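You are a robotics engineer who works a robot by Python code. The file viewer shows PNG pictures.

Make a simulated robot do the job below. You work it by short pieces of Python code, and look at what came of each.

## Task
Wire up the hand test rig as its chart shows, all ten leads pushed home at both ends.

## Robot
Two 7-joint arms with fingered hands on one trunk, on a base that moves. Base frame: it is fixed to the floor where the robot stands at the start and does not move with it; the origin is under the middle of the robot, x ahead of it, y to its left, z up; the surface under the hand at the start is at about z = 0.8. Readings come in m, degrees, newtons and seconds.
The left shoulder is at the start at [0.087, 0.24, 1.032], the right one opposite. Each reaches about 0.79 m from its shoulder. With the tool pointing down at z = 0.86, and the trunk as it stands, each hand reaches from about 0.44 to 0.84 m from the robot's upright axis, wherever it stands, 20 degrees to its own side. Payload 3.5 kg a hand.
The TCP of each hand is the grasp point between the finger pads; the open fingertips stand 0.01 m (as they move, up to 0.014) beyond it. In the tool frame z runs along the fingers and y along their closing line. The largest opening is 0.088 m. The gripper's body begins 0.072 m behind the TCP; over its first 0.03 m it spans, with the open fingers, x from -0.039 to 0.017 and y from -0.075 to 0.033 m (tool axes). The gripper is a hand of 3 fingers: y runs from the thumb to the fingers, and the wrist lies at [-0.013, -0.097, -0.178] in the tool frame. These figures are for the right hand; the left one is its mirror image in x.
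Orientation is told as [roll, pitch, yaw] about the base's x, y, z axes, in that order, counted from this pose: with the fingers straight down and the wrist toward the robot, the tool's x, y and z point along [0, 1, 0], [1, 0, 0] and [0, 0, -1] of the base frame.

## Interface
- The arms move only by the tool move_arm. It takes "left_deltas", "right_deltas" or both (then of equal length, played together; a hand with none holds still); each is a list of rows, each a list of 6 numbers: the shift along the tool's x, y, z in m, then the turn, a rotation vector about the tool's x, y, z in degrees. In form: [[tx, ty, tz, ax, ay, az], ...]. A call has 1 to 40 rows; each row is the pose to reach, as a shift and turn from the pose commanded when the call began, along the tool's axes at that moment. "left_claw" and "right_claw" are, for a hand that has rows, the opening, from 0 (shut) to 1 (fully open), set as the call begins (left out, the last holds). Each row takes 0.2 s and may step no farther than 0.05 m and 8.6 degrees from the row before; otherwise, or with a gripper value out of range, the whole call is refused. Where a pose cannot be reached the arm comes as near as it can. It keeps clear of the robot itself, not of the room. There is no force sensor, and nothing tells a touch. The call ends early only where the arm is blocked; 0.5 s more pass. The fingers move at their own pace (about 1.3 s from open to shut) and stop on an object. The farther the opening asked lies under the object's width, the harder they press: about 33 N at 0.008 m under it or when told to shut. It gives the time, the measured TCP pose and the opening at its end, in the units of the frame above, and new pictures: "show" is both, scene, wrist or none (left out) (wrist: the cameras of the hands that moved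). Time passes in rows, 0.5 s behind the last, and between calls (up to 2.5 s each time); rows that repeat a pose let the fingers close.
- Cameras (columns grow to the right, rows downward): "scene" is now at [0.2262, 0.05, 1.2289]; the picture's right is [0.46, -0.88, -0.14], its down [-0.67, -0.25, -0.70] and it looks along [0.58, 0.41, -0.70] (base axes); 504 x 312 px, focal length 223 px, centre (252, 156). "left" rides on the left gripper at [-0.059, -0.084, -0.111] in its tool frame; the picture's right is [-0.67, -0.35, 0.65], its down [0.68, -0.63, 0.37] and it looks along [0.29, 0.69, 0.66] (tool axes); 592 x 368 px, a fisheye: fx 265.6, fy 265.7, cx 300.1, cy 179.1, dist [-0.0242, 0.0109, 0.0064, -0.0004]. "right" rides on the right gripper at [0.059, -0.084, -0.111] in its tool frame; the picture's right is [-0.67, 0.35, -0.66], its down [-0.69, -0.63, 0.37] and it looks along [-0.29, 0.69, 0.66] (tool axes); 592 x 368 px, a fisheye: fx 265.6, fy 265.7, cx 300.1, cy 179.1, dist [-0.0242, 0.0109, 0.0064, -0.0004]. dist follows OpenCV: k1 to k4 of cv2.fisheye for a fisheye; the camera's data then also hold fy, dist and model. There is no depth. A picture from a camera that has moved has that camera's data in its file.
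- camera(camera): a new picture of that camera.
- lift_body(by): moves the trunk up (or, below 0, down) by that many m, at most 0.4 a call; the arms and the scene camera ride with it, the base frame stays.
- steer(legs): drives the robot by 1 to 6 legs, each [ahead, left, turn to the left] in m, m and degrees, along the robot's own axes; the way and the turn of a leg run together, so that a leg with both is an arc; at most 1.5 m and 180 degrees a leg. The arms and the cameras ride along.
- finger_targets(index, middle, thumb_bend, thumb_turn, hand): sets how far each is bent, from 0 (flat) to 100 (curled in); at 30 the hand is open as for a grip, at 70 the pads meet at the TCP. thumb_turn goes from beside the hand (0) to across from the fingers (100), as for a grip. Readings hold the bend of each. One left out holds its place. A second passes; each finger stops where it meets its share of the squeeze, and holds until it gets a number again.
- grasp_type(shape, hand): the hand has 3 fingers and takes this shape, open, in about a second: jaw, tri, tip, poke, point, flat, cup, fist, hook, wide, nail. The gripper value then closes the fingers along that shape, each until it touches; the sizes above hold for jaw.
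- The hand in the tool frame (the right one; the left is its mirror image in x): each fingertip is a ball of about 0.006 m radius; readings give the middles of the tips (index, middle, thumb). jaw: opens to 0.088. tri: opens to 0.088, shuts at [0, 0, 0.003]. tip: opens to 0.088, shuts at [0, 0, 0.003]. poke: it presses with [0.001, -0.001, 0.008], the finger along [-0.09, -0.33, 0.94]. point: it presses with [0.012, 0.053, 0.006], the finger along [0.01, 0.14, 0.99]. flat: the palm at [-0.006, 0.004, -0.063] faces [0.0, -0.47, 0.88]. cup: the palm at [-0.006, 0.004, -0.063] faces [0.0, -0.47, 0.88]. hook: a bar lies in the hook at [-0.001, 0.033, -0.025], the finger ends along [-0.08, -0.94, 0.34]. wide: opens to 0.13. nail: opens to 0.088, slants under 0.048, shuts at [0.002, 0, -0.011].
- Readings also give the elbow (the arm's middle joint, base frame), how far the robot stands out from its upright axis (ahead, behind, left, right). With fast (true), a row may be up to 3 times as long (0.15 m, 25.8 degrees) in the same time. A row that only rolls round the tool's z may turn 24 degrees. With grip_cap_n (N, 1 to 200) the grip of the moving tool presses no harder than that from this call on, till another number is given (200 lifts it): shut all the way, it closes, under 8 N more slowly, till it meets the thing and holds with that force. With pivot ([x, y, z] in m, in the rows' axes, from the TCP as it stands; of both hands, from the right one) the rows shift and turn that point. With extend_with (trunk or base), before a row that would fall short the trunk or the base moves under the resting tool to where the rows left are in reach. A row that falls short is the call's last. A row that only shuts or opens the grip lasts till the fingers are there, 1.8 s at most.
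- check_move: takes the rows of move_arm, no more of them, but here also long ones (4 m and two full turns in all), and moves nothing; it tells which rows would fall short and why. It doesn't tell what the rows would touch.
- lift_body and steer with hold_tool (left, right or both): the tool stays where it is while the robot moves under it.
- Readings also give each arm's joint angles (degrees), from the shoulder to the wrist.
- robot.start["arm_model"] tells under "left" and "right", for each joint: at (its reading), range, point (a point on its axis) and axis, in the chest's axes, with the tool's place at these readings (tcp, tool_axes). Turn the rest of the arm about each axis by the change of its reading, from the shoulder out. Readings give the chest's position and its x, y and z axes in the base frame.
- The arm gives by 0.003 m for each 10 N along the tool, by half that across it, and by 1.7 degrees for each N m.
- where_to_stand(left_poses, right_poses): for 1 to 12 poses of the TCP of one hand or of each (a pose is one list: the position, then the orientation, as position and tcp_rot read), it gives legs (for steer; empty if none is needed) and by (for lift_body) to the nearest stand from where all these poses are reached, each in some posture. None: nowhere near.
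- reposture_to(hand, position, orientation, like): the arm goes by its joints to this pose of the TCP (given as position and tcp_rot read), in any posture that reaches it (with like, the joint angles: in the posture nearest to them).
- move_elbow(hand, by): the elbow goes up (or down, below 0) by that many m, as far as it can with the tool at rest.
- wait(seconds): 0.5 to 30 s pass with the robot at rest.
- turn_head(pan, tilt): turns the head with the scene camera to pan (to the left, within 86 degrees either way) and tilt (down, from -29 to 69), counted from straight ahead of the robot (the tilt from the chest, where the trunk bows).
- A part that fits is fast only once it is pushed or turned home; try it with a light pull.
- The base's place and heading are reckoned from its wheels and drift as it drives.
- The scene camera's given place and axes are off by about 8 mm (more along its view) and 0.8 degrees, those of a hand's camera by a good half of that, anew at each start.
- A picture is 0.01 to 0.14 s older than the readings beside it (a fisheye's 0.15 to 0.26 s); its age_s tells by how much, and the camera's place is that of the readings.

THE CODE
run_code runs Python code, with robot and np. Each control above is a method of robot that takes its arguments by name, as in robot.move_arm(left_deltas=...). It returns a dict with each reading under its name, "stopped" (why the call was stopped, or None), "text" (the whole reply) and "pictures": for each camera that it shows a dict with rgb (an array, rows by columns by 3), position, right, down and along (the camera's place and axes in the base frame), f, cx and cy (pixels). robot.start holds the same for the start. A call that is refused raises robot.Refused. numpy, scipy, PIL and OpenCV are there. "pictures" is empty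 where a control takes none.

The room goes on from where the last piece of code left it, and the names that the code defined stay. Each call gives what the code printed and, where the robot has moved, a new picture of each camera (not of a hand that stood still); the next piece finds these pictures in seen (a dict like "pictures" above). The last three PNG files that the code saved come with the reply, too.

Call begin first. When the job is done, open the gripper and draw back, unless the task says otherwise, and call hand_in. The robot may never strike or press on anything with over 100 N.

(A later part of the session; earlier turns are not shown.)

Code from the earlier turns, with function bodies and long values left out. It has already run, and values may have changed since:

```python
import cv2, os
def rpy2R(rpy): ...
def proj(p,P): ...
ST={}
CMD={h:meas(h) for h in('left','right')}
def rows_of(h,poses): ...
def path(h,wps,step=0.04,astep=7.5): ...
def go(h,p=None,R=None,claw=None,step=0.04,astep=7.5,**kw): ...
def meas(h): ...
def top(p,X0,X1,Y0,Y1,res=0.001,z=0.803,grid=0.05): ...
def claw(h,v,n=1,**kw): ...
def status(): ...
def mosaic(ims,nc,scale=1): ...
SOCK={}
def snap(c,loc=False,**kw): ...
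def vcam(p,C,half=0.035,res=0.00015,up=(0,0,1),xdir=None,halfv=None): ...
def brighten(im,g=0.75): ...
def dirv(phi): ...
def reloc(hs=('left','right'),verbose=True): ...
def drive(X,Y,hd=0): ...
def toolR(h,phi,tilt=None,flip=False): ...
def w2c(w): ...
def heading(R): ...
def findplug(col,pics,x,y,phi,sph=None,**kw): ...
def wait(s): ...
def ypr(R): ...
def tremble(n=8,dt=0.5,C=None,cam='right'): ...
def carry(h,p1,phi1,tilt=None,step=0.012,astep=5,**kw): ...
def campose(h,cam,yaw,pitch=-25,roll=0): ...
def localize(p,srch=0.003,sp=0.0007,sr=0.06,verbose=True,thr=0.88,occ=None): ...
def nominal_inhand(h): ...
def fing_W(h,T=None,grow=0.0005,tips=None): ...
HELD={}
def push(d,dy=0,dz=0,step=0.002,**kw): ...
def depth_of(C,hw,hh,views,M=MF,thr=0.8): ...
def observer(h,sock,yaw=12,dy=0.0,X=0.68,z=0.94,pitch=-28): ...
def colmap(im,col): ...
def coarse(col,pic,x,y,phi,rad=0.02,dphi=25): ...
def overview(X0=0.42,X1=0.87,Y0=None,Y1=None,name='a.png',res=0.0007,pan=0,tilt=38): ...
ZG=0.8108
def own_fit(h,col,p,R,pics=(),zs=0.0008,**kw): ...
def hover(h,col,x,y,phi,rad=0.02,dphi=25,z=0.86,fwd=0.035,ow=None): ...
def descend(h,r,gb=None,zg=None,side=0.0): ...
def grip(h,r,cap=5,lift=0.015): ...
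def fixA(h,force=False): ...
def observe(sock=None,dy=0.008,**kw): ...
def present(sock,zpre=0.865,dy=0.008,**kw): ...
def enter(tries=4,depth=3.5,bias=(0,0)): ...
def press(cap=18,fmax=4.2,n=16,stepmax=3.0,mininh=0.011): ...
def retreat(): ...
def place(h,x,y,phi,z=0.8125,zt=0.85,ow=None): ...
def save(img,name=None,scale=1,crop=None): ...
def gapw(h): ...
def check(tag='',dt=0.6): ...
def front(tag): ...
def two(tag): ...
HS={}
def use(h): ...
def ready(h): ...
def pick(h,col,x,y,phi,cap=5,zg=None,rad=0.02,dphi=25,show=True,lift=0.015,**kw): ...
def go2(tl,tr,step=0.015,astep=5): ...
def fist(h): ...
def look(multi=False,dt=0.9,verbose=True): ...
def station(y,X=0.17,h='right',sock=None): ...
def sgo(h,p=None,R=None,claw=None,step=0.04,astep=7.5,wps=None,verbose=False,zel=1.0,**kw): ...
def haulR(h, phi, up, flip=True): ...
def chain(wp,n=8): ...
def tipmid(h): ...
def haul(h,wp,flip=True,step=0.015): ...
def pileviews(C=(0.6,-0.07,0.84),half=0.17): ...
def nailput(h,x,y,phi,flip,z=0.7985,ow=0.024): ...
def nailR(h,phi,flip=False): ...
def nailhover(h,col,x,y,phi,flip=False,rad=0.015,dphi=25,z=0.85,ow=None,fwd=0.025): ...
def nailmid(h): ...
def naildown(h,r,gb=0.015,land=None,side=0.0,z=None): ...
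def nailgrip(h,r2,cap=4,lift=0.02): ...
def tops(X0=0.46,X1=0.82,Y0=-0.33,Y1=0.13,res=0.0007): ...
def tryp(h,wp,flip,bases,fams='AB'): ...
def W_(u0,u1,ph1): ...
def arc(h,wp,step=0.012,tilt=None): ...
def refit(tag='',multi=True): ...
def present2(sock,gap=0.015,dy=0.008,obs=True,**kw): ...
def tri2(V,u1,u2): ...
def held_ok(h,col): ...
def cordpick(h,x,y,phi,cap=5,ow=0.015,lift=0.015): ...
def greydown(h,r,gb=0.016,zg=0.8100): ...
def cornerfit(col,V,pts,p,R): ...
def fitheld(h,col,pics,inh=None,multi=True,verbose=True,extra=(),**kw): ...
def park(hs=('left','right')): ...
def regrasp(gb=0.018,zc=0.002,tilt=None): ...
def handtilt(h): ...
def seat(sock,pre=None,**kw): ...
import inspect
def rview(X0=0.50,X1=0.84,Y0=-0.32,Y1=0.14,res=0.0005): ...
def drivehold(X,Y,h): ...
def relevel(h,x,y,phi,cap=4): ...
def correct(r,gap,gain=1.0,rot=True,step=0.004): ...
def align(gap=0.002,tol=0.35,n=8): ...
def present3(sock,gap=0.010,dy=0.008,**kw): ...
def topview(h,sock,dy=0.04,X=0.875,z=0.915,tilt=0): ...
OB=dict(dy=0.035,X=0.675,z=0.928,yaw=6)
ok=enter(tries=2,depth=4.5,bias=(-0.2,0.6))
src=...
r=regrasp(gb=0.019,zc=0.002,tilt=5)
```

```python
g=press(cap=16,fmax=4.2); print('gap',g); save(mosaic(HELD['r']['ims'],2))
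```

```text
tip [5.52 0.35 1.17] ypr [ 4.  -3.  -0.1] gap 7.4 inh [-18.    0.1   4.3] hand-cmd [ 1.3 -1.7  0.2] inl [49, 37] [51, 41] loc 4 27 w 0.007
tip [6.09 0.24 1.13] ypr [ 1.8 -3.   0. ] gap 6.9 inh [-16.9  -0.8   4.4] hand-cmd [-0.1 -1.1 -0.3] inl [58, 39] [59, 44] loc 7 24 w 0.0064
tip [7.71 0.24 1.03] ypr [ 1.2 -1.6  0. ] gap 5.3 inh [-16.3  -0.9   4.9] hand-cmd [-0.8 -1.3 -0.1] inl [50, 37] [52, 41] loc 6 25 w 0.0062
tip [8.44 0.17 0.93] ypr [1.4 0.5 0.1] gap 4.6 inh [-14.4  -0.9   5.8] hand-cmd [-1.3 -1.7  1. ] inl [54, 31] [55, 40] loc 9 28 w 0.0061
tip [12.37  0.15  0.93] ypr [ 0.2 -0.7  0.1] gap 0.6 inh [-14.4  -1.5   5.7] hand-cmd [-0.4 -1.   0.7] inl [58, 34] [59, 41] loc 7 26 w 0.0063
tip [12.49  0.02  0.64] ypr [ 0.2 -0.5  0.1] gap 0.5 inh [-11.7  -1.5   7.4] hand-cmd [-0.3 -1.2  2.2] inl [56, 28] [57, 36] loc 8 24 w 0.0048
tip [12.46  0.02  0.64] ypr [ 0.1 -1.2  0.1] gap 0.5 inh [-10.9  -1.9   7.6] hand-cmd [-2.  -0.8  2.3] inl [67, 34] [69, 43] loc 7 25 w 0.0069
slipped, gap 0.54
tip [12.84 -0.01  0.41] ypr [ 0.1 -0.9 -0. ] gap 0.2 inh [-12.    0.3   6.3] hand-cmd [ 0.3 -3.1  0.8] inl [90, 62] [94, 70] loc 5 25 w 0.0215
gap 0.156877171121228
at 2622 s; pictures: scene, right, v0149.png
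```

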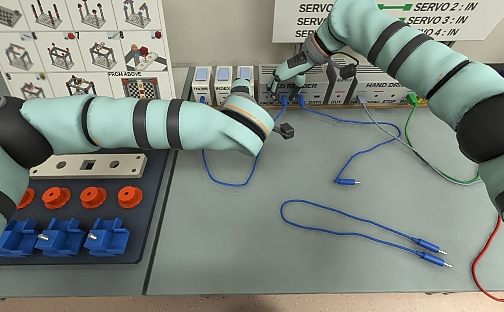

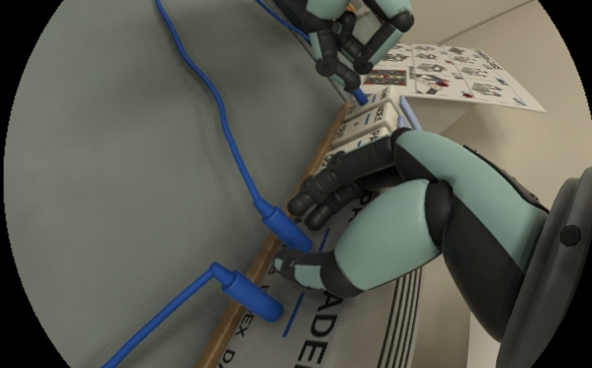

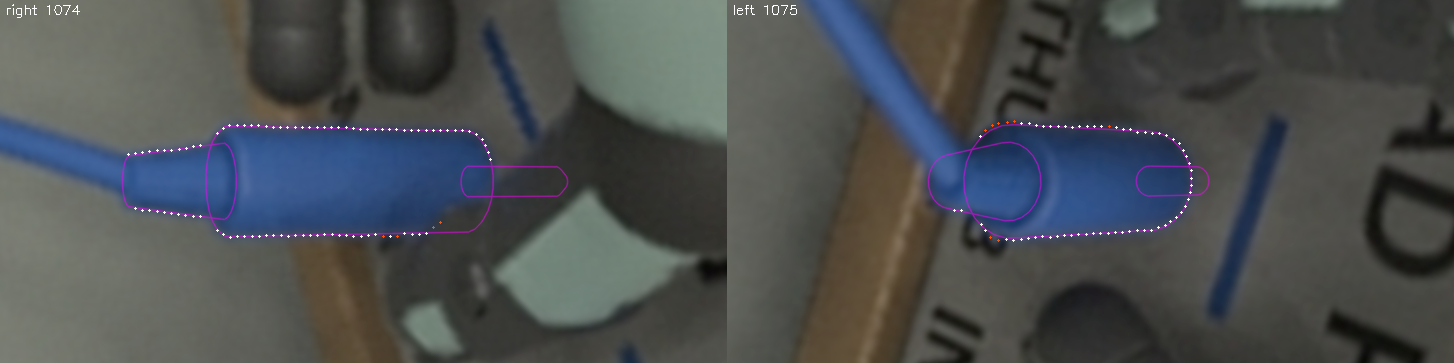

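```python
f=retreat(); HELD.clear(); HS.clear(); park()
station(0.42,X=0.10,h='right')
sgo('right',[0.66,0.13,0.93],nailR('right',-80))
r=nailhover('right','blue',0.62,0.14,-90)
print(r['p'],ypr(r['R']),r['ninl']); status(); save(brighten(top(r['pic'],0.54,0.74,0.05,0.30,res=0.0003,z=0.805)))
```

```text
SEATED rTHUMB [-0.11 -0.06  0.11] [-0.1 -1.   0. ] [79, 65] [79, 70]
loc right 1078 n 31 / 31 face 18 med 0.08 d mm [1.8 0.1 0.8] deg [0.06 0.1  0.23] sd [0.12 0.2  0.14]
reloc: base [ 0.0956  0.4191 -0.3257] -> [ 0.0971  0.417  -0.093 ]
fit blue p [0.6237 0.12   0.807 ] ypr [-93.1   1.3   0. ] sd mm [0.39 0.24 0.71] deg [0.02 2.15 1.18] inl [102] of [105] {}
score 0.71
[0.6237 0.12   0.807 ] [-93.1127   1.3249   0.0218] [102]
left [0.5849 0.6371 1.0026] [  0.  -14.9 -24.8] cmderr [-0.1  0.1 -0.9] w 0.0808 fist q [88.9, 104.9, -50.8, 136.4, 97.3, -58.3, 60.0] elb [0.283 0.934 1.131]
right [0.6245 0.1149 0.8512] [-0.2 -0.1 -0.2] cmderr [ 4.5 -0.1  1.2] w 0.0233 nail q [77.1, 94.6, -63.7, 126.2, 79.5, -68.8, 83.0] elb [ 0.326 -0.096  1.085]
base [ 0.0971  0.417  -0.093 ] chest [0.1582 0.4158 1.0366] t 2644.0
at 2644 s; pictures: scene, right, left, v0150.png
```

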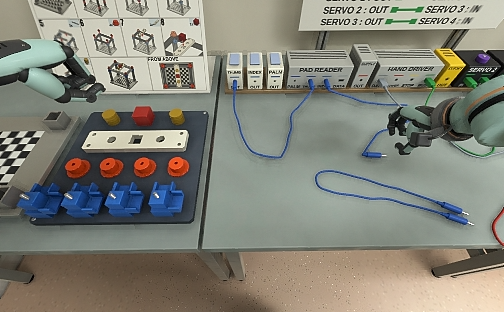

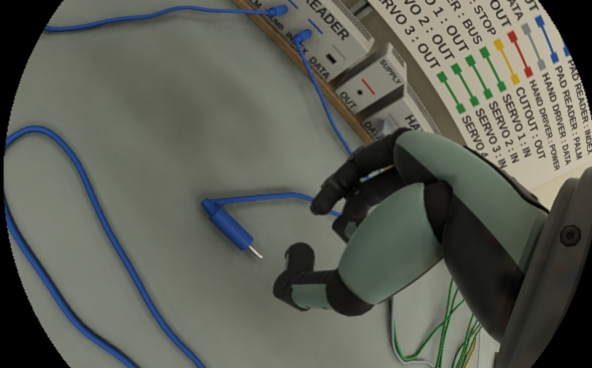

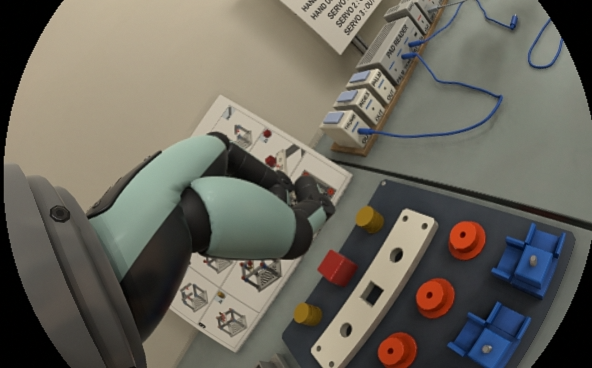

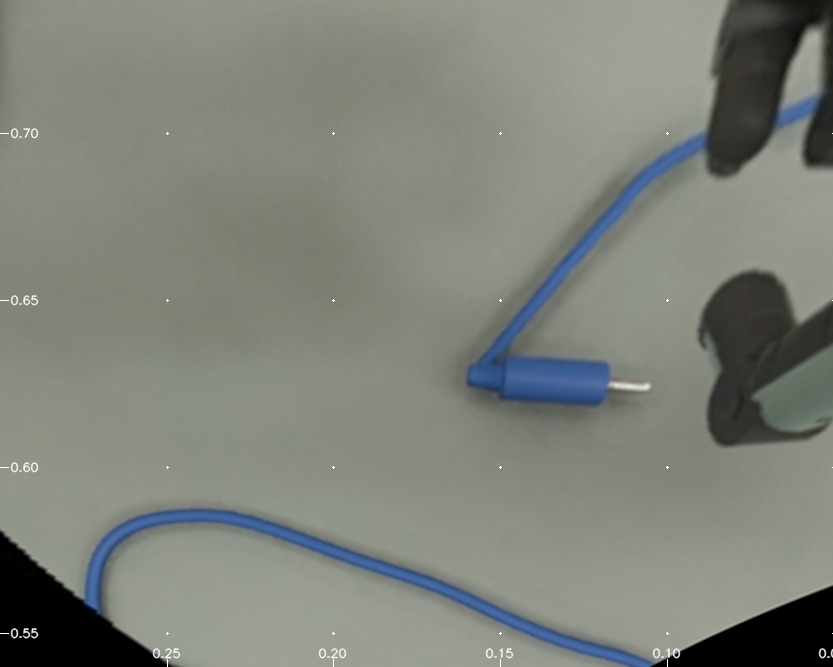

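```python
h='right'; phi=heading(r['R']); R=nailR(h,phi); m=nailmid(h)
gp=r['p']-dirv(phi)*0.003-R@m; gp[2]=0.813; sgo(h,gp,R,step=0.012); wait(0.8)
r2=own_fit(h,'blue',r['p'],r['R'],srch=(0.003,0.0015,0.001)); d=r2['p']-dirv(phi)*0.003-R@m-r2['T'][0]; d[2]=0; print(d*1e3)
gp=CMD[h][0]+0.8*d; go(h,[gp[0],gp[1],0.7955],None,step=0.004,verbose=False); wait(0.5); print(meas(h)[0])
gp=gp-dirv(phi)*0.018; go(h,[gp[0],gp[1],0.7955],None,step=0.003,verbose=False); wait(0.8); print(meas(h)[0])
r3=own_fit(h,'blue',r2['p'],r2['R']); T=r3['T']; print('front in tool',(T[1].T@(r3['p']-T[0])*1e3).round(1))
save(mosaic(r2['ims']+r3['ims'],2))
```

```text
fit blue p [0.6243 0.1198 0.807 ] ypr [-93.2   1.    0. ] sd mm [0.34 0.25 0.47] deg [0.01 1.91 1.38] inl [92] of [94] {}
[-0.7627 -0.3139  0.    ]
[0.6245 0.119  0.7953]
[0.6243 0.1382 0.7957]
fit blue p [0.6229 0.1208 0.807 ] ypr [-91.9   2.9   0.1] sd mm [0.64 0.41 0.68] deg [0.01 2.16 1.88] inl [62] of [64] {}
front in tool [-17.4  -0.6 -10.9]
at 2650 s; pictures: scene, right, v0151.png
```

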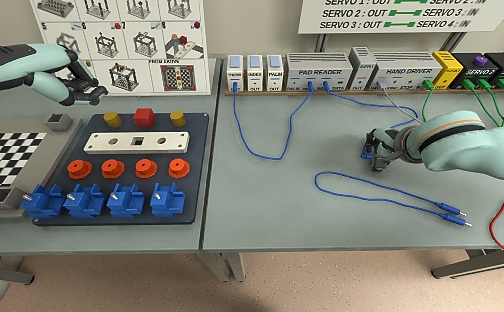

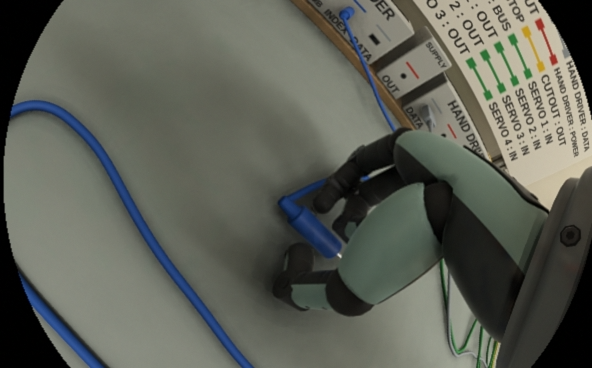

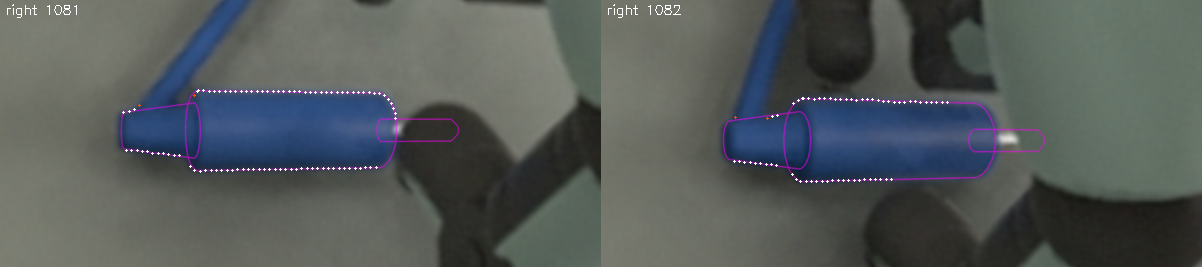

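```python
gp=gp-dirv(phi)*0.002; go(h,[gp[0],gp[1],0.794],None,step=0.003,verbose=False); wait(0.5)
f=nailgrip('right',r3,cap=4)
haul('right',[(0.625,0.15,0.835,-70,0),(0.63,0.19,0.845,-20,0),(0.62,0.26,0.85,15,0)],flip=False,step=0.012); f2=refit()
wp=[(0.62,0.26,0.85,15,0),(0.58,0.36,0.85,25,0),(0.54,0.45,0.85,28,0),(0.62,0.44,0.845,10,0),(0.77,0.40,0.835,0,0)]
print(robot.check_move(right_deltas=rows_of('right',path('right',[(np.array(w[:3]),nailR('right',w[3])) for w in wp],0.03,6)))['text'][:300])
save(mosaic(f['ims']+f2['ims'],2)); status()
```

```text
w 0.0081 [[0.0027, 0.0081, -0.0106], [-0.0073, -0.003, -0.0454], [0.0022, -0.0127, -0.0126]] centre [ -1.5  -3.  -13.4] [-87.   -0.2   0.1] [46] [50]
w 0.0081 [[0.0027, 0.0081, -0.0106], [-0.0073, -0.003, -0.0454], [0.0022, -0.0127, -0.0126]] [84.3, 66.1, -61.7, 95.4, 144.8, -84.7, -37.9]
 w 0.0081 centre [ -1.5  -3.2 -13.7] axis [-1.    0.1  -0.02] ypr [20.2 -1.1  0.3] [45] [48]
every row is in reach
right fingertips at the last pose, as now bent (base frame): [[0.552, 0.814, 0.846], [0.565, 0.806, 0.88], [0.559, 0.794, 0.847]]
left [0.5849 0.6375 1.0025] [  0.  -14.9 -24.8] cmderr [-0.   0.5 -1. ] w 0.0808 fist q [88.9, 105.0, -50.8, 136.5, 97.2, -58.2, 60.0] elb [0.281 0.931 1.129]
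right [0.6217 0.2596 0.8489] [  0.1   0.1 104.7] cmderr [ 1.7 -0.4 -1.1] w 0.0081 nail q [84.3, 66.1, -61.7, 95.4, 144.7, -84.7, -37.9] elb [ 0.438 -0.019  1.028]
base [ 0.0971  0.417  -0.093 ] chest [0.1589 0.4167 1.0371] t 2661.4
at 2661 s; pictures: scene, right, v0152.png
```

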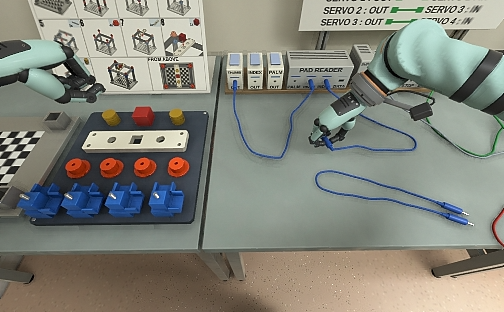

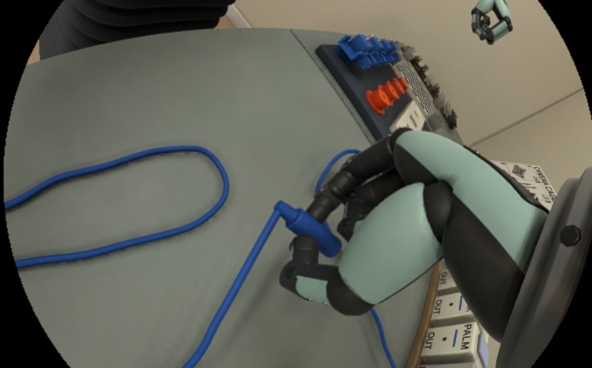

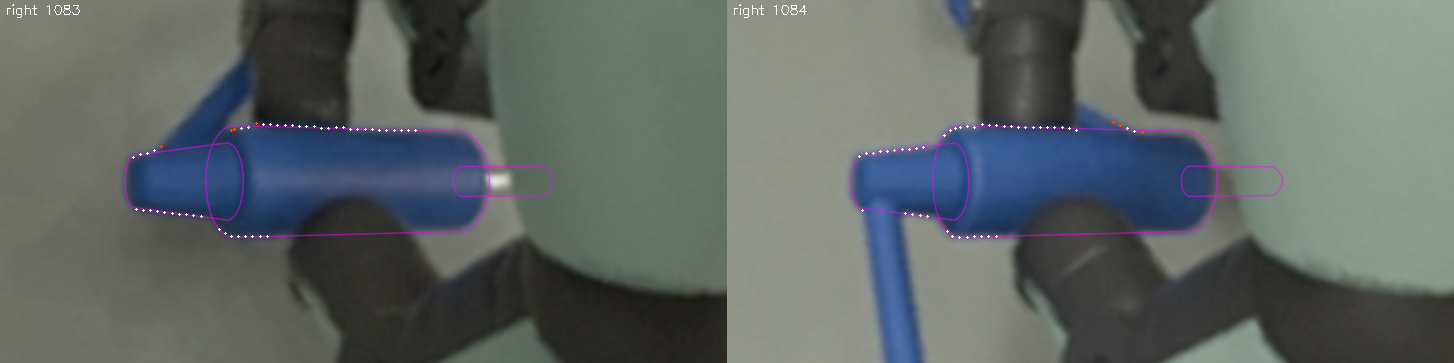

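```python
haul('right',[(0.59,0.36,0.85,25,0),(0.56,0.47,0.85,28,0)],flip=False,step=0.012); f1=refit(); i1=tops(0.45,0.87,-0.05,0.55)
haul('right',[(0.63,0.45,0.85,12,0),(0.775,0.405,0.845,-3,0)],flip=False,step=0.012); f2=refit(); i2=tops(0.45,0.87,-0.05,0.55)
save(mosaic([i1,i2],1))
```

```text
w 0.0081 [[0.0027, 0.0081, -0.0106], [-0.0073, -0.003, -0.0454], [0.0022, -0.0127, -0.0126]] [95.6, 36.9, -67.8, 93.3, 133.4, -78.2, -25.1]
 w 0.0081 centre [ -1.1  -3.  -13.3] axis [-0.99  0.12  0.03] ypr [34.9  2.   0.4] [52] [52]
w 0.0081 [[0.0027, 0.0081, -0.0106], [-0.0073, -0.003, -0.0454], [0.0022, -0.0127, -0.0126]] [99.5, 26.2, -63.6, 38.3, 135.6, -84.3, -35.7]
 w 0.0081 centre [ -1.4  -2.9 -13.1] axis [-0.99  0.12  0.04] ypr [3.5 1.8 0.3] [56] [56]
at 2674 s; pictures: scene, right, v0153.png
```

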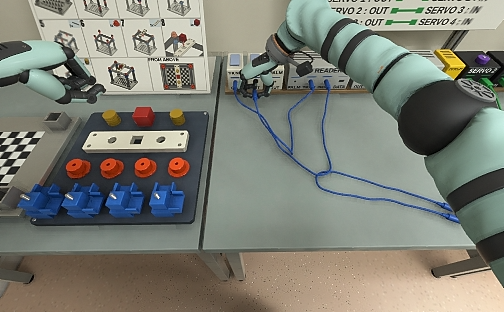

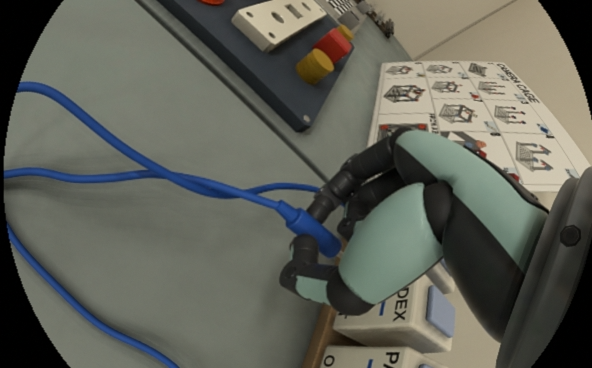

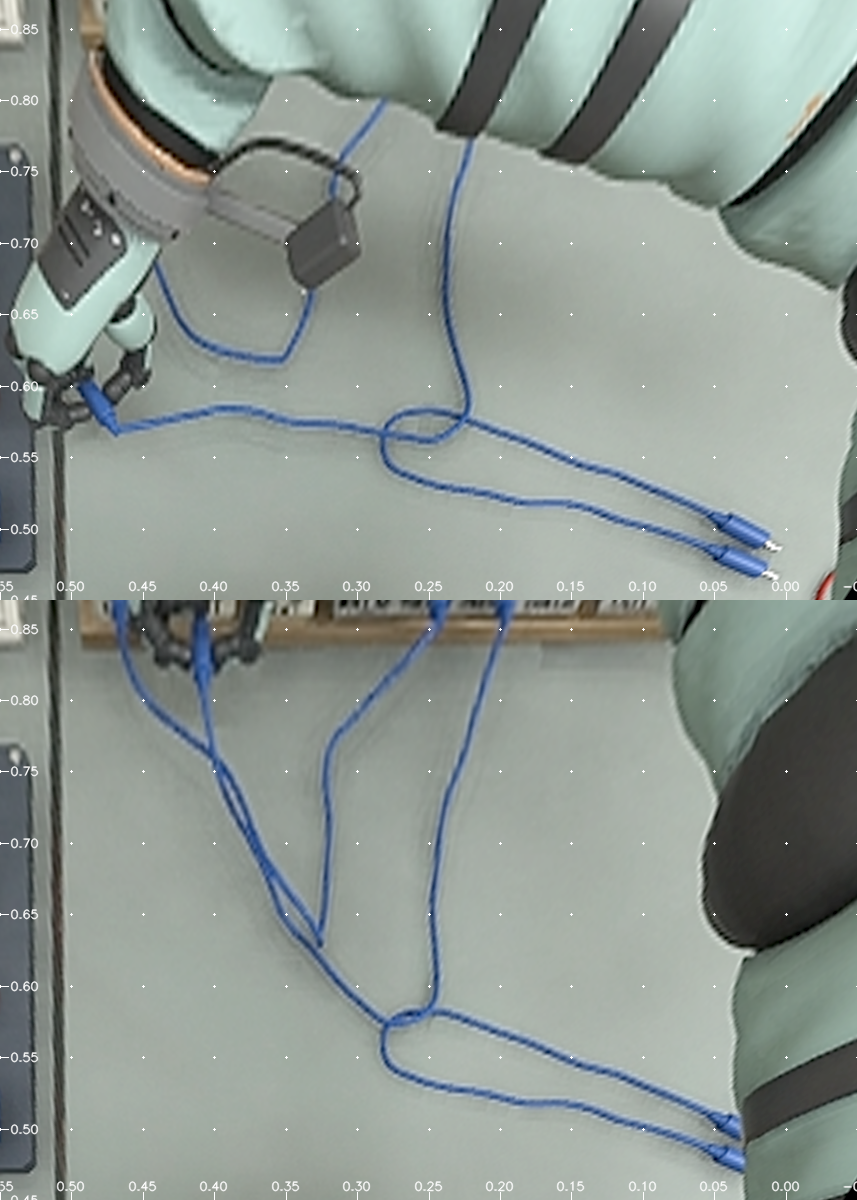

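```python
drivehold(0.165,0.42,'right')
HELD['sock']='index'; observe('index',**OB); reloc(('left',))
r=present3('index',**OB)
correct(r,0.004); r=look(); print(handtilt('right'))
save(mosaic(r['ims'],2))
```

```text
loc left 1089 n 2 / 2 face 2 med 0.03 d mm [ 1.2 -1.4 -1.2] deg [-0.35  0.26 -0.01] sd [2.95 2.96 2.46]
RELOC FAILED
hand turn [ 0.  -2.1 -6.6]
tip [-8.71 -0.87  1.32] ypr [-2.2 -3.4  0.2] gap 21.7 inh [-16.8  -0.8 -12.3] hand-cmd [ 0.9 -0.7  0.7] inl [57, 44] [59, 57] loc 3 8 w 0.0081
tip [-3.97 -0.02  0.88] ypr [-0.3 -1.3  0.2] gap 17.0 inh [-16.9  -1.  -12.9] hand-cmd [ 0.8 -0.4  0.7] inl [59, 48] [59, 57] loc 2 11 w 0.0081
-1.3267906691964229
at 2689 s; pictures: scene, right, left, v0154.png
```

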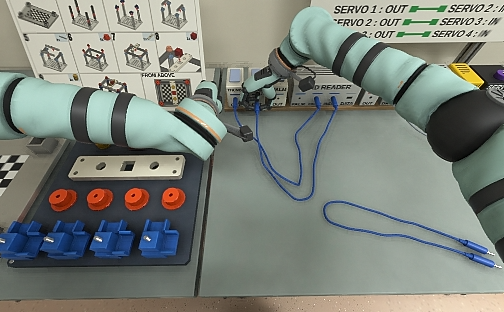

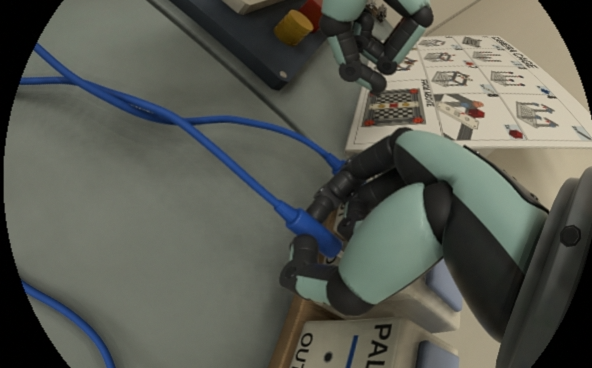

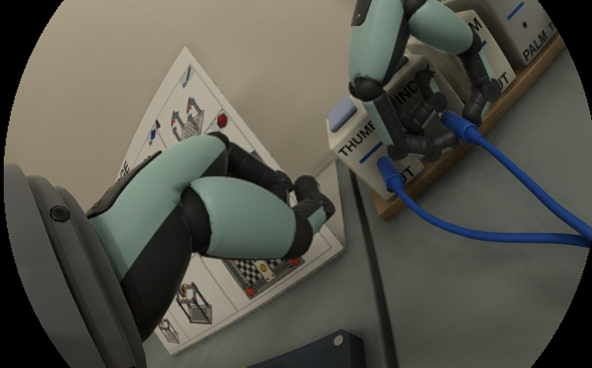

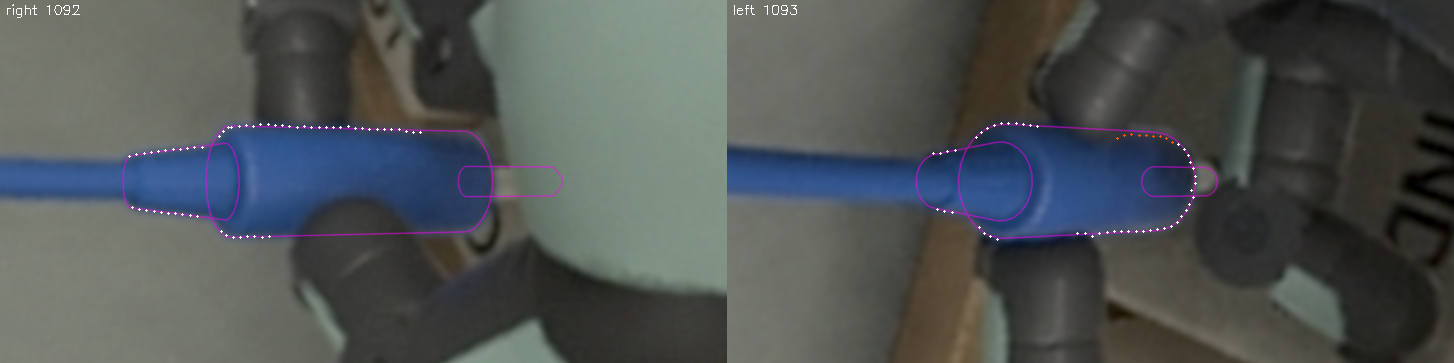

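```python
def sockview(p,C,half=0.06,res=0.00018):
    v=vcam(p,C,half,res,halfv=half*0.6); im=brighten(v['rgb'],0.6).copy()
    for k,s in SOCK.items():
        P=np.array([s+0.0035*np.array([0,np.cos(t),np.sin(t)]) for t in np.linspace(0,6.28,16)])
        for u in proj(v,P):
            if 0<=u[0]<im.shape[1] and 0<=u[1]<im.shape[0]: cv2.circle(im,(int(round(u[0])),int(round(u[1]))),1,(255,255,0),-1)
    return im
a,b=HELD['pics']
save(mosaic([sockview(b,[0.85,0.42,0.845]),sockview(b,[0.85,0.31,0.845]),sockview(a,[0.85,0.36,0.845],0.04,0.00012)],2))
print(((b['position']-b['prior'][0])*1e3).round(1),((a['position']-a['prior'][0])*1e3).round(1))
```

```text
[-0.3 -0.6  0.5] [-0.2 -0.4  0. ]
at 2689 s; pictures: v0155.png
```

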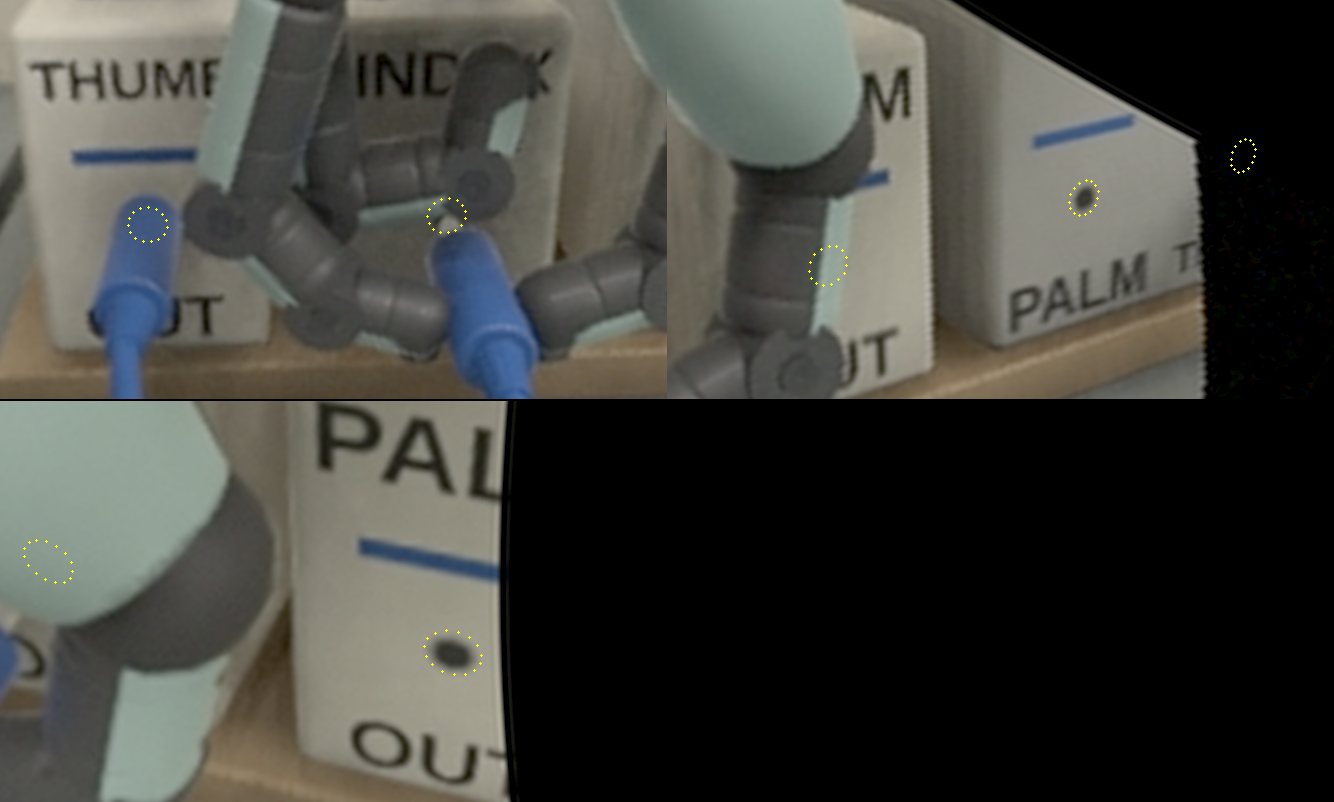

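```python
ok=enter(tries=2,depth=4.0,bias=(0,0.4)); print(ok,handtilt('right'))
if ok:
    for k in range(2):
        if HELD['r']['e'][0]<5.3: push(2.5)
save(mosaic(HELD['r']['ims'],2))
```

```text
tip [-2.15  0.16 -0.4 ] ypr [-0.5 -0.4  0.2] gap 15.2 inh [-16.9  -1.2 -13.1] hand-cmd [ 0.7  0.1 -0.3] inl [59, 42] [59, 56] loc 3 10 w 0.0081
tip [-0.92  0.06  0.97] ypr [-0.2 -0.6  0.1] gap 13.9 inh [-17.  -1. -13.] hand-cmd [ 1.6 -0.2  0.8] inl [59, 43] [59, 55] loc 2 11 w 0.0081
tip [-2.22  0.29  0.1 ] ypr [-0.4 -0.4  0.2] gap 15.2 inh [-17.   -1.1 -12.9] hand-cmd [1.5 0.2 0.8] inl [59, 48] [59, 56] loc 2 10 w 0.0081
tip [ 2.86 -0.38  0.76] ypr [-0.2 -1.8  0.2] gap 10.1 inh [-15.8  -1.1 -13.4] hand-cmd [ 0.5 -0.4  0.3] inl [63, 46] [63, 55] loc 3 11 w 0.008
True -2.6658888452410605
tip [ 3.46 -0.31  0.76] ypr [ 0.  -4.5  0.2] gap 9.5 inh [-13.3  -1.2 -13.4] hand-cmd [ 1.1 -0.5 -0.5] inl [66, 46] [68, 53] loc 2 13 w 0.0078
tip [ 3.64 -0.29  0.78] ypr [-0.3 -5.4  0.2] gap 9.3 inh [-11.7  -1.4 -12.9] hand-cmd [ 0.5 -0.3 -0.2] inl [72, 48] [74, 55] loc 2 13 w 0.0078
at 2699 s; pictures: scene, right, v0156.png
```

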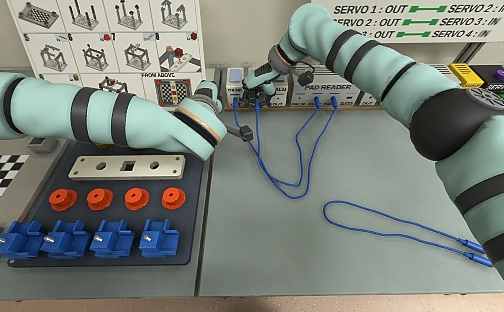

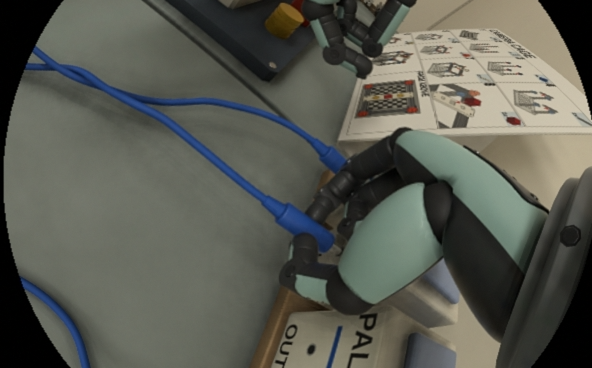

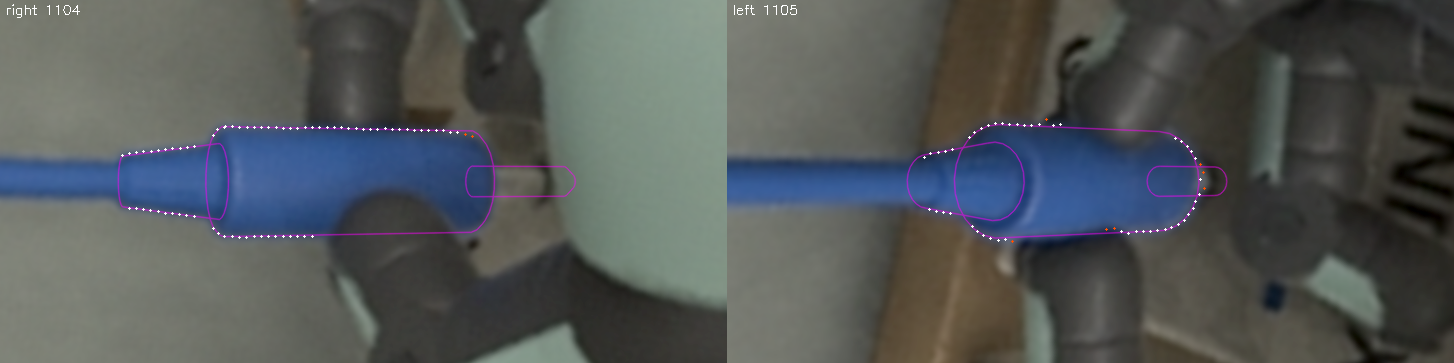

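```python
r=push(-0.5,0,1.8)
claw('right',0,n=2,grip_cap_n=7,verbose=False)
yw,pt,_=ypr(r['R']); r=push(2.5,0,np.clip(-np.radians(pt)*21*0.7,-1,1))
save(mosaic(HELD['r']['ims'],2))
```

```text
tip [ 3.85 -0.32  0.66] ypr [-0.3 -0.8  0.2] gap 9.1 inh [-12.2  -1.5 -11.9] hand-cmd [ 0.7 -0.2  0. ] inl [69, 42] [72, 49] loc 2 13 w 0.0078
tip [ 5.5  -0.2   0.84] ypr [ 0.3 -3.5  0.2] gap 7.5 inh [-12.   -1.  -11.2] hand-cmd [ 0.1 -0.7  0. ] inl [65, 46] [68, 52] loc 2 14 w 0.0044
at 2702 s; pictures: scene, right, v0157.png
```

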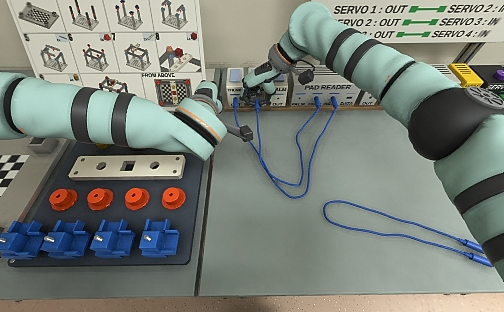

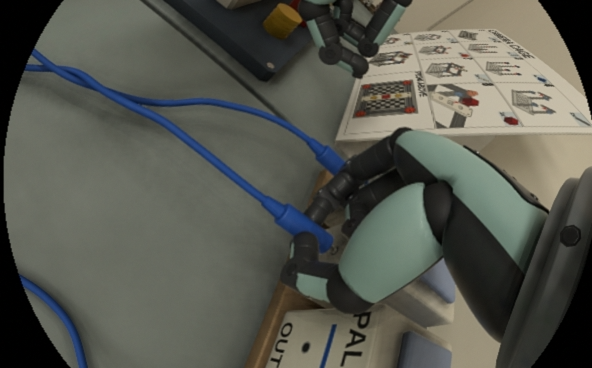

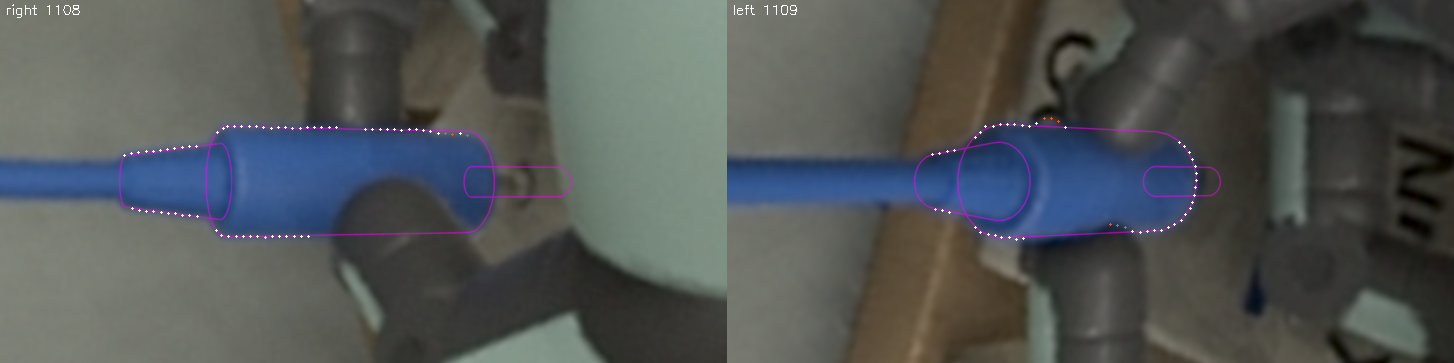

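```python
r=regrasp(gb=0.020,zc=0.002,tilt=7)
if r['e'][0]>3.5 and np.abs(r['e'][1:]).max()<2:
    g=press(cap=16,fmax=4.2); print('gap',g)
save(mosaic(HELD['r']['ims'],2))
```

```text
tip [ 5.29 -0.26  0.88] ypr [ 0.7 -4.3  0.2] gap 7.7 inh [-19.8   1.3   3.3] hand-cmd [ 0.3 -0.7 -0.1] inl [75, 70] [79, 80] loc 7 17 w 0.0228
grip point err [0.2 1.1 0.4]
tip [ 5.28 -0.27  0.9 ] ypr [ 0.7 -4.3  0.1] gap 7.7 inh [-20.3   0.    2.5] hand-cmd [-0.  -0.4 -0.6] inl [75, 72] [76, 80] loc 6 18 w 0.0228
grip point err [-0.3 -0.2 -0.4]
tip [5.21 0.16 1.05] ypr [ 3.7 -3.8 -0.1] gap 7.7 inh [-20.3  -0.3   2.3] hand-cmd [-0.  -0.3 -0.6] inl [53, 42] [53, 55] loc 5 19 w 0.0086
tip [5.1  0.16 1.1 ] ypr [ 3.3 -4.  -0.1] gap 7.8 inh [-20.1  -0.2   2.2] hand-cmd [-0.  -0.3 -0.6] inl [55, 45] [55, 52] loc 5 19 w 0.0063
tip [ 6.15 -0.06  0.81] ypr [ 2.3 -1.1 -0.1] gap 6.8 inh [-19.   -0.6   3.2] hand-cmd [-1.  -0.5  0.2] inl [52, 42] [52, 53] loc 6 19 w 0.0059
tip [ 7.29 -0.07  1.02] ypr [ 0.6 -2.5  0. ] gap 5.7 inh [-18.7  -1.1   2.9] hand-cmd [-2.5 -0.2 -0.3] inl [53, 45] [53, 54] loc 6 19 w 0.0059
tip [ 9.61 -0.12  1.15] ypr [-0.2 -2.2  0. ] gap 3.4 inh [-18.   -1.2   3.2] hand-cmd [-2.6 -0.1 -0.3] inl [55, 39] [55, 48] loc 6 21 w 0.0058
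tip [12.38 -0.18  0.87] ypr [-0.  -0.9  0. ] gap 0.6 inh [-17.7  -1.4   3.4] hand-cmd [-2.6  0.1 -0.4] inl [56, 39] [56, 51] loc 7 22 w 0.0063
tip [12.47 -0.18  0.91] ypr [-0.  -0.8  0. ] gap 0.5 inh [-17.4  -1.3   3.6] hand-cmd [-4.  -0.1 -0.2] inl [58, 39] [58, 51] loc 7 22 w 0.0061
bottomed, gap 0.53 defl 4.0
tip [12.69 -0.24  0.47] ypr [ 0.2 -0.5  0. ] gap 0.3 inh [-17.8  -0.9   3.8] hand-cmd [-1.1 -0.5 -0.5] inl [69, 65] [72, 71] loc 6 23 w 0.0209
gap 0.31434936022967097
at 2733 s; pictures: scene, right, v0158.png
```

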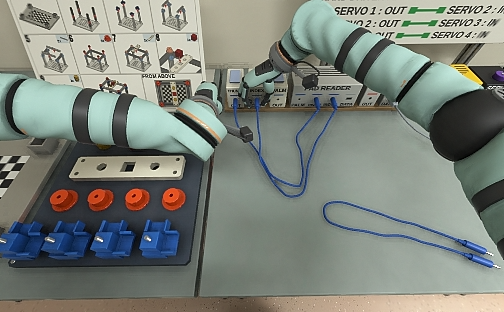

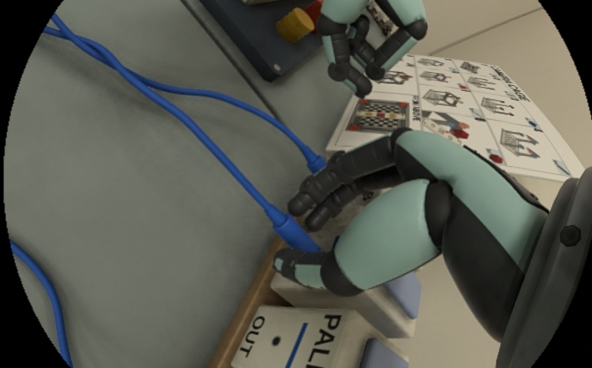

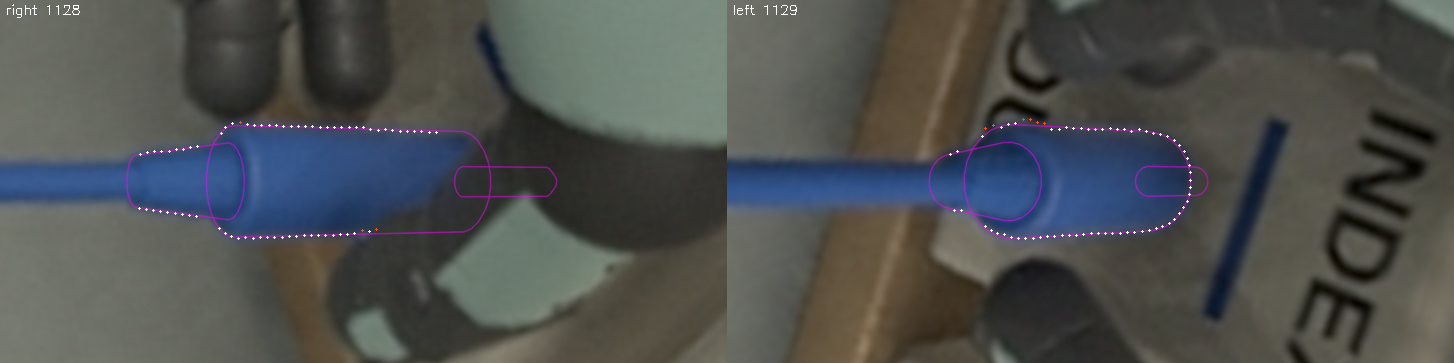

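```python
f=retreat(); HELD.clear(); HS.clear(); park()
wp=[(0.50,0.03,0.85,-115,0),(0.497,0.033,0.795,-115,0),(0.55,0.03,0.81,-80,0),(0.58,0.04,0.81,-60,0)]
tryp('right',wp,False,[(-0.05,0.30),(-0.05,0.22),(-0.08,0.25),(-0.02,0.35),(-0.02,0.15)],fams='A')
s=overview(X0=0.38,Y0=-0.10,Y1=0.56)
```

```text
SEATED index [-0.01 -0.22  0.22] [ 0.2 -0.5  0. ] [66, 67] [66, 71]
right flip False (-0.05, 0.3) [('A', 1.02, 0.0, 23), ('A', 1.1, 0.0, 22), ('A', 1.18, 0.0, 17)]
right flip False (-0.05, 0.22) [('A', 1.02, 0.0, 24), ('A', 1.1, 0.0, 24), ('A', 1.18, 0.0, 24)]
right flip False (-0.08, 0.25) [('A', 1.02, 0.0, 30), ('A', 1.1, 0.0, 30), ('A', 1.18, 0.0, 24)]
right flip False (-0.02, 0.35) [('A', 1.02, 0.0, 17), ('A', 1.1, 0.0, 16), ('A', 1.18, 0.0, 1)]
right flip False (-0.02, 0.15) [('A', 1.02, 0.0, 13), ('A', 1.1, 0.0, 16), ('A', 1.18, 0.0, 15)]
at 2741 s; pictures: scene, right, left, v0159.png
```

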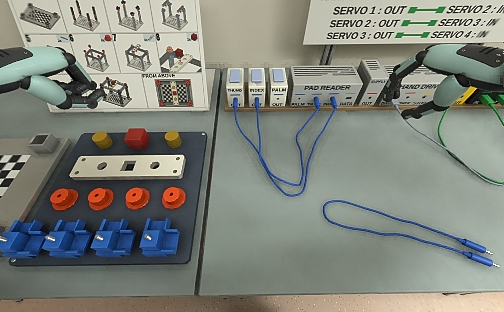

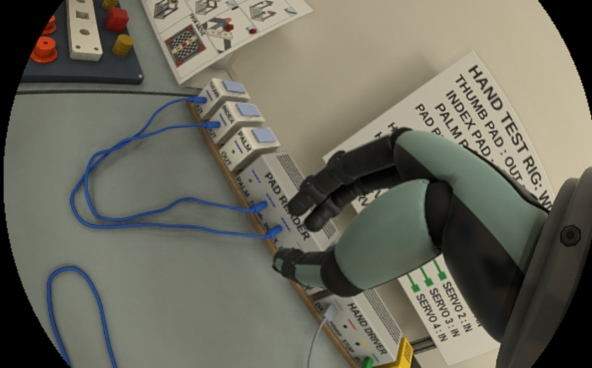

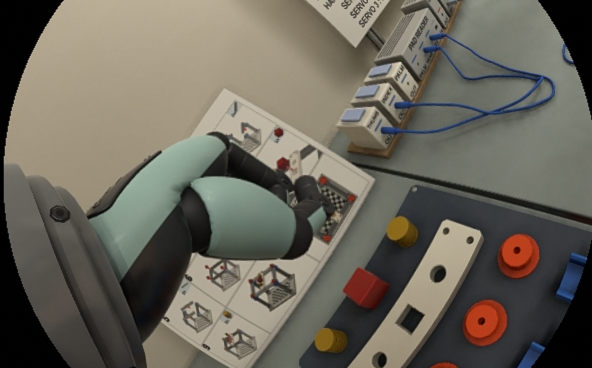

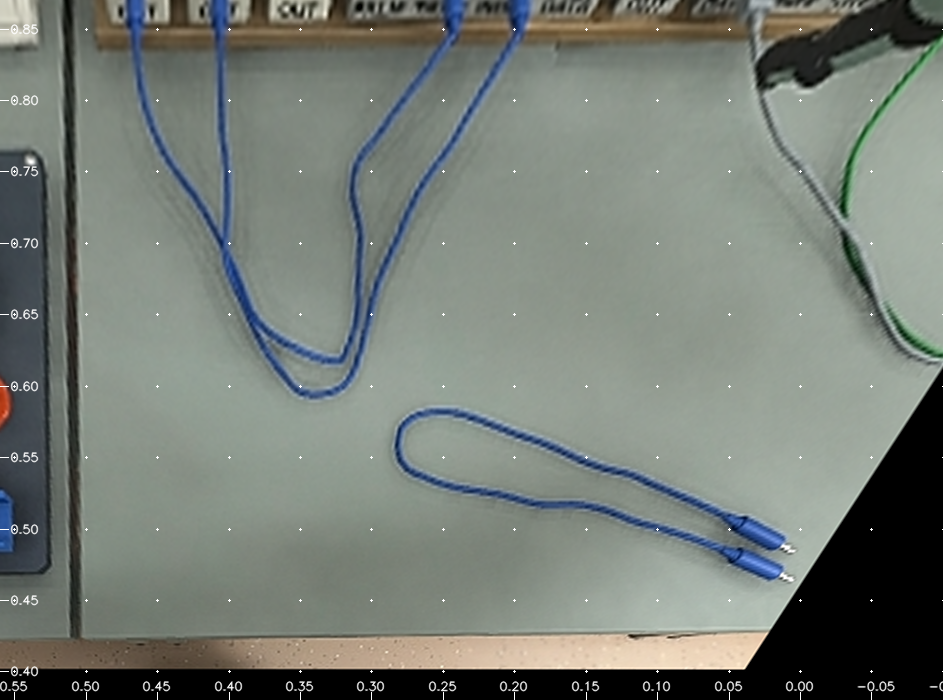

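```python
drive(-0.05,0.28,0); sgo('right',[0.58,0.2,0.93],rpy2R([0,-22,0])); reloc(('right',))
sgo('right',[0.52,0.03,0.92],toolR('right',-100))
r=hover('right','blue',0.497,0.031,-117,rad=0.008,dphi=12,ow=0.0175)
print(r['p'],ypr(r['R']),r['ninl']); save(mosaic(r['ims'],1)); status()
```

```text
loc right 1133 n 57 / 58 face 16 med 0.07 d mm [-3.6 -2.7  2.3] deg [-0.11  0.2  -0.29] sd [0.18 0.31 0.42]
reloc: base [-0.0465  0.284   0.007 ] -> [-0.05    0.2839 -0.2782]
fit blue p [0.4893 0.0137 0.8072] ypr [-118.3    1.5   -0. ] sd mm [0.23 0.29 0.58] deg [0.04 2.08 1.1 ] inl [114] of [114] {}
coarse score 0.76
[0.4893 0.0137 0.8072] [-118.2716    1.4707   -0.0163] [114]
left [0.4284 0.501  0.9992] [  0.1 -14.9 -25.3] cmderr [ 1.9 -1.   1.3] w 0.0808 fist q [119.3, 107.1, -84.2, 138.5, 94.2, -54.5, 59.8] elb [0.122 0.799 1.142]
right [ 0.4838 -0.0001  0.8605] [ -4.   -0.2 -26.9] cmderr [2.7 0.1 0.5] w 0.0208 tri q [96.2, 81.8, -78.8, 123.8, 89.3, -101.8, 125.3] elb [ 0.239 -0.193  1.087]
base [-0.05    0.2839 -0.2782] chest [0.0064 0.2818 1.0361] t 2749.9
at 2750 s; pictures: scene, right, left, v0160.png
```

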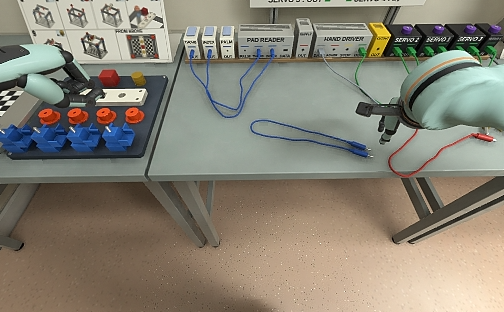

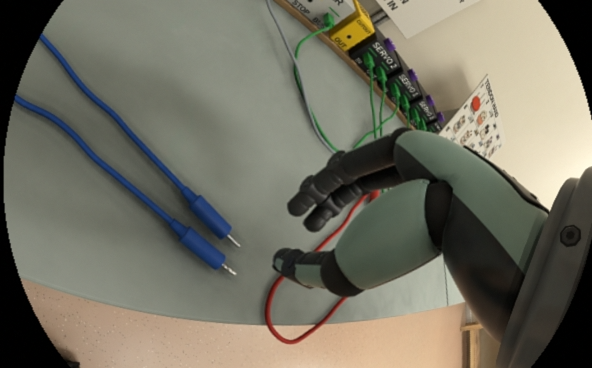

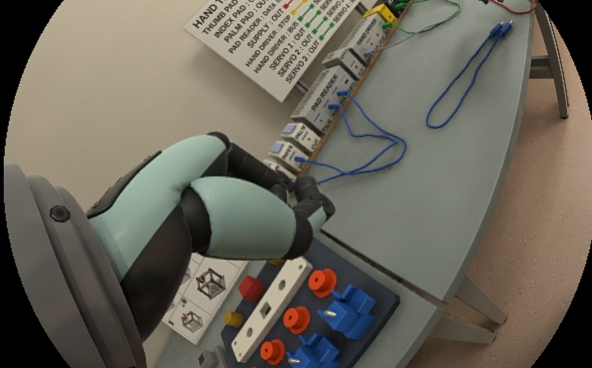

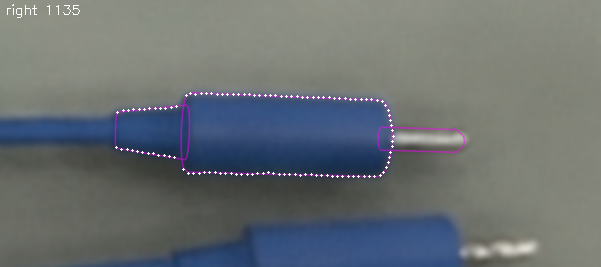

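```python
print(ZG,ST['right_fingertips'])
r2=descend('right',r,gb=0.016,zg=0.8115,side=0.0035)
claw('right',0,n=6,grip_cap_n=3,verbose=False); wait(0.4); print(ST['right_gripper_width'],ST['right_fingertips']); a0=snap('right')
p0=CMD['right'][0]
arc('right',[(p0[0]+0.012,p0[1]-0.002,0.814,-112),(0.56,0.025,0.815,-85),(0.63,0.06,0.815,-60),(0.68,0.12,0.815,-40)],step=0.012)
go('right',[0.68,0.12,0.8115],None,verbose=False); print(ST['right_gripper_width']); a1=snap('right')
claw('right',w2c(0.02),n=3,verbose=False); wait(0.5); go('right',CMD['right'][0]+[0,0,0.05],None,step=0.012,verbose=False)
save(mosaic([a0['rgb'],a1['rgb']],2)); save(tops(0.40,0.87,-0.10,0.50))
```

```text
0.8108 [[0.0073, 0.0158, 0.004], [-0.0071, 0.0161, 0.0028], [0.0, -0.0163, 0.0013]]
fit blue p [0.4898 0.0144 0.8071] ypr [-117.     2.6    0. ] sd mm [0.53 0.6  0.72] deg [0.01 2.58 1.84] inl [67] of [67] {}
xy error mm [ 0.6 -0.1  0. ]
0.0065 [[0.0069, 0.008, 0.0031], [-0.0085, 0.0085, 0.0039], [-0.0002, -0.0118, 0.0019]]
0.0059
at 2766 s; pictures: scene, right, v0161.png, v0162.png
```

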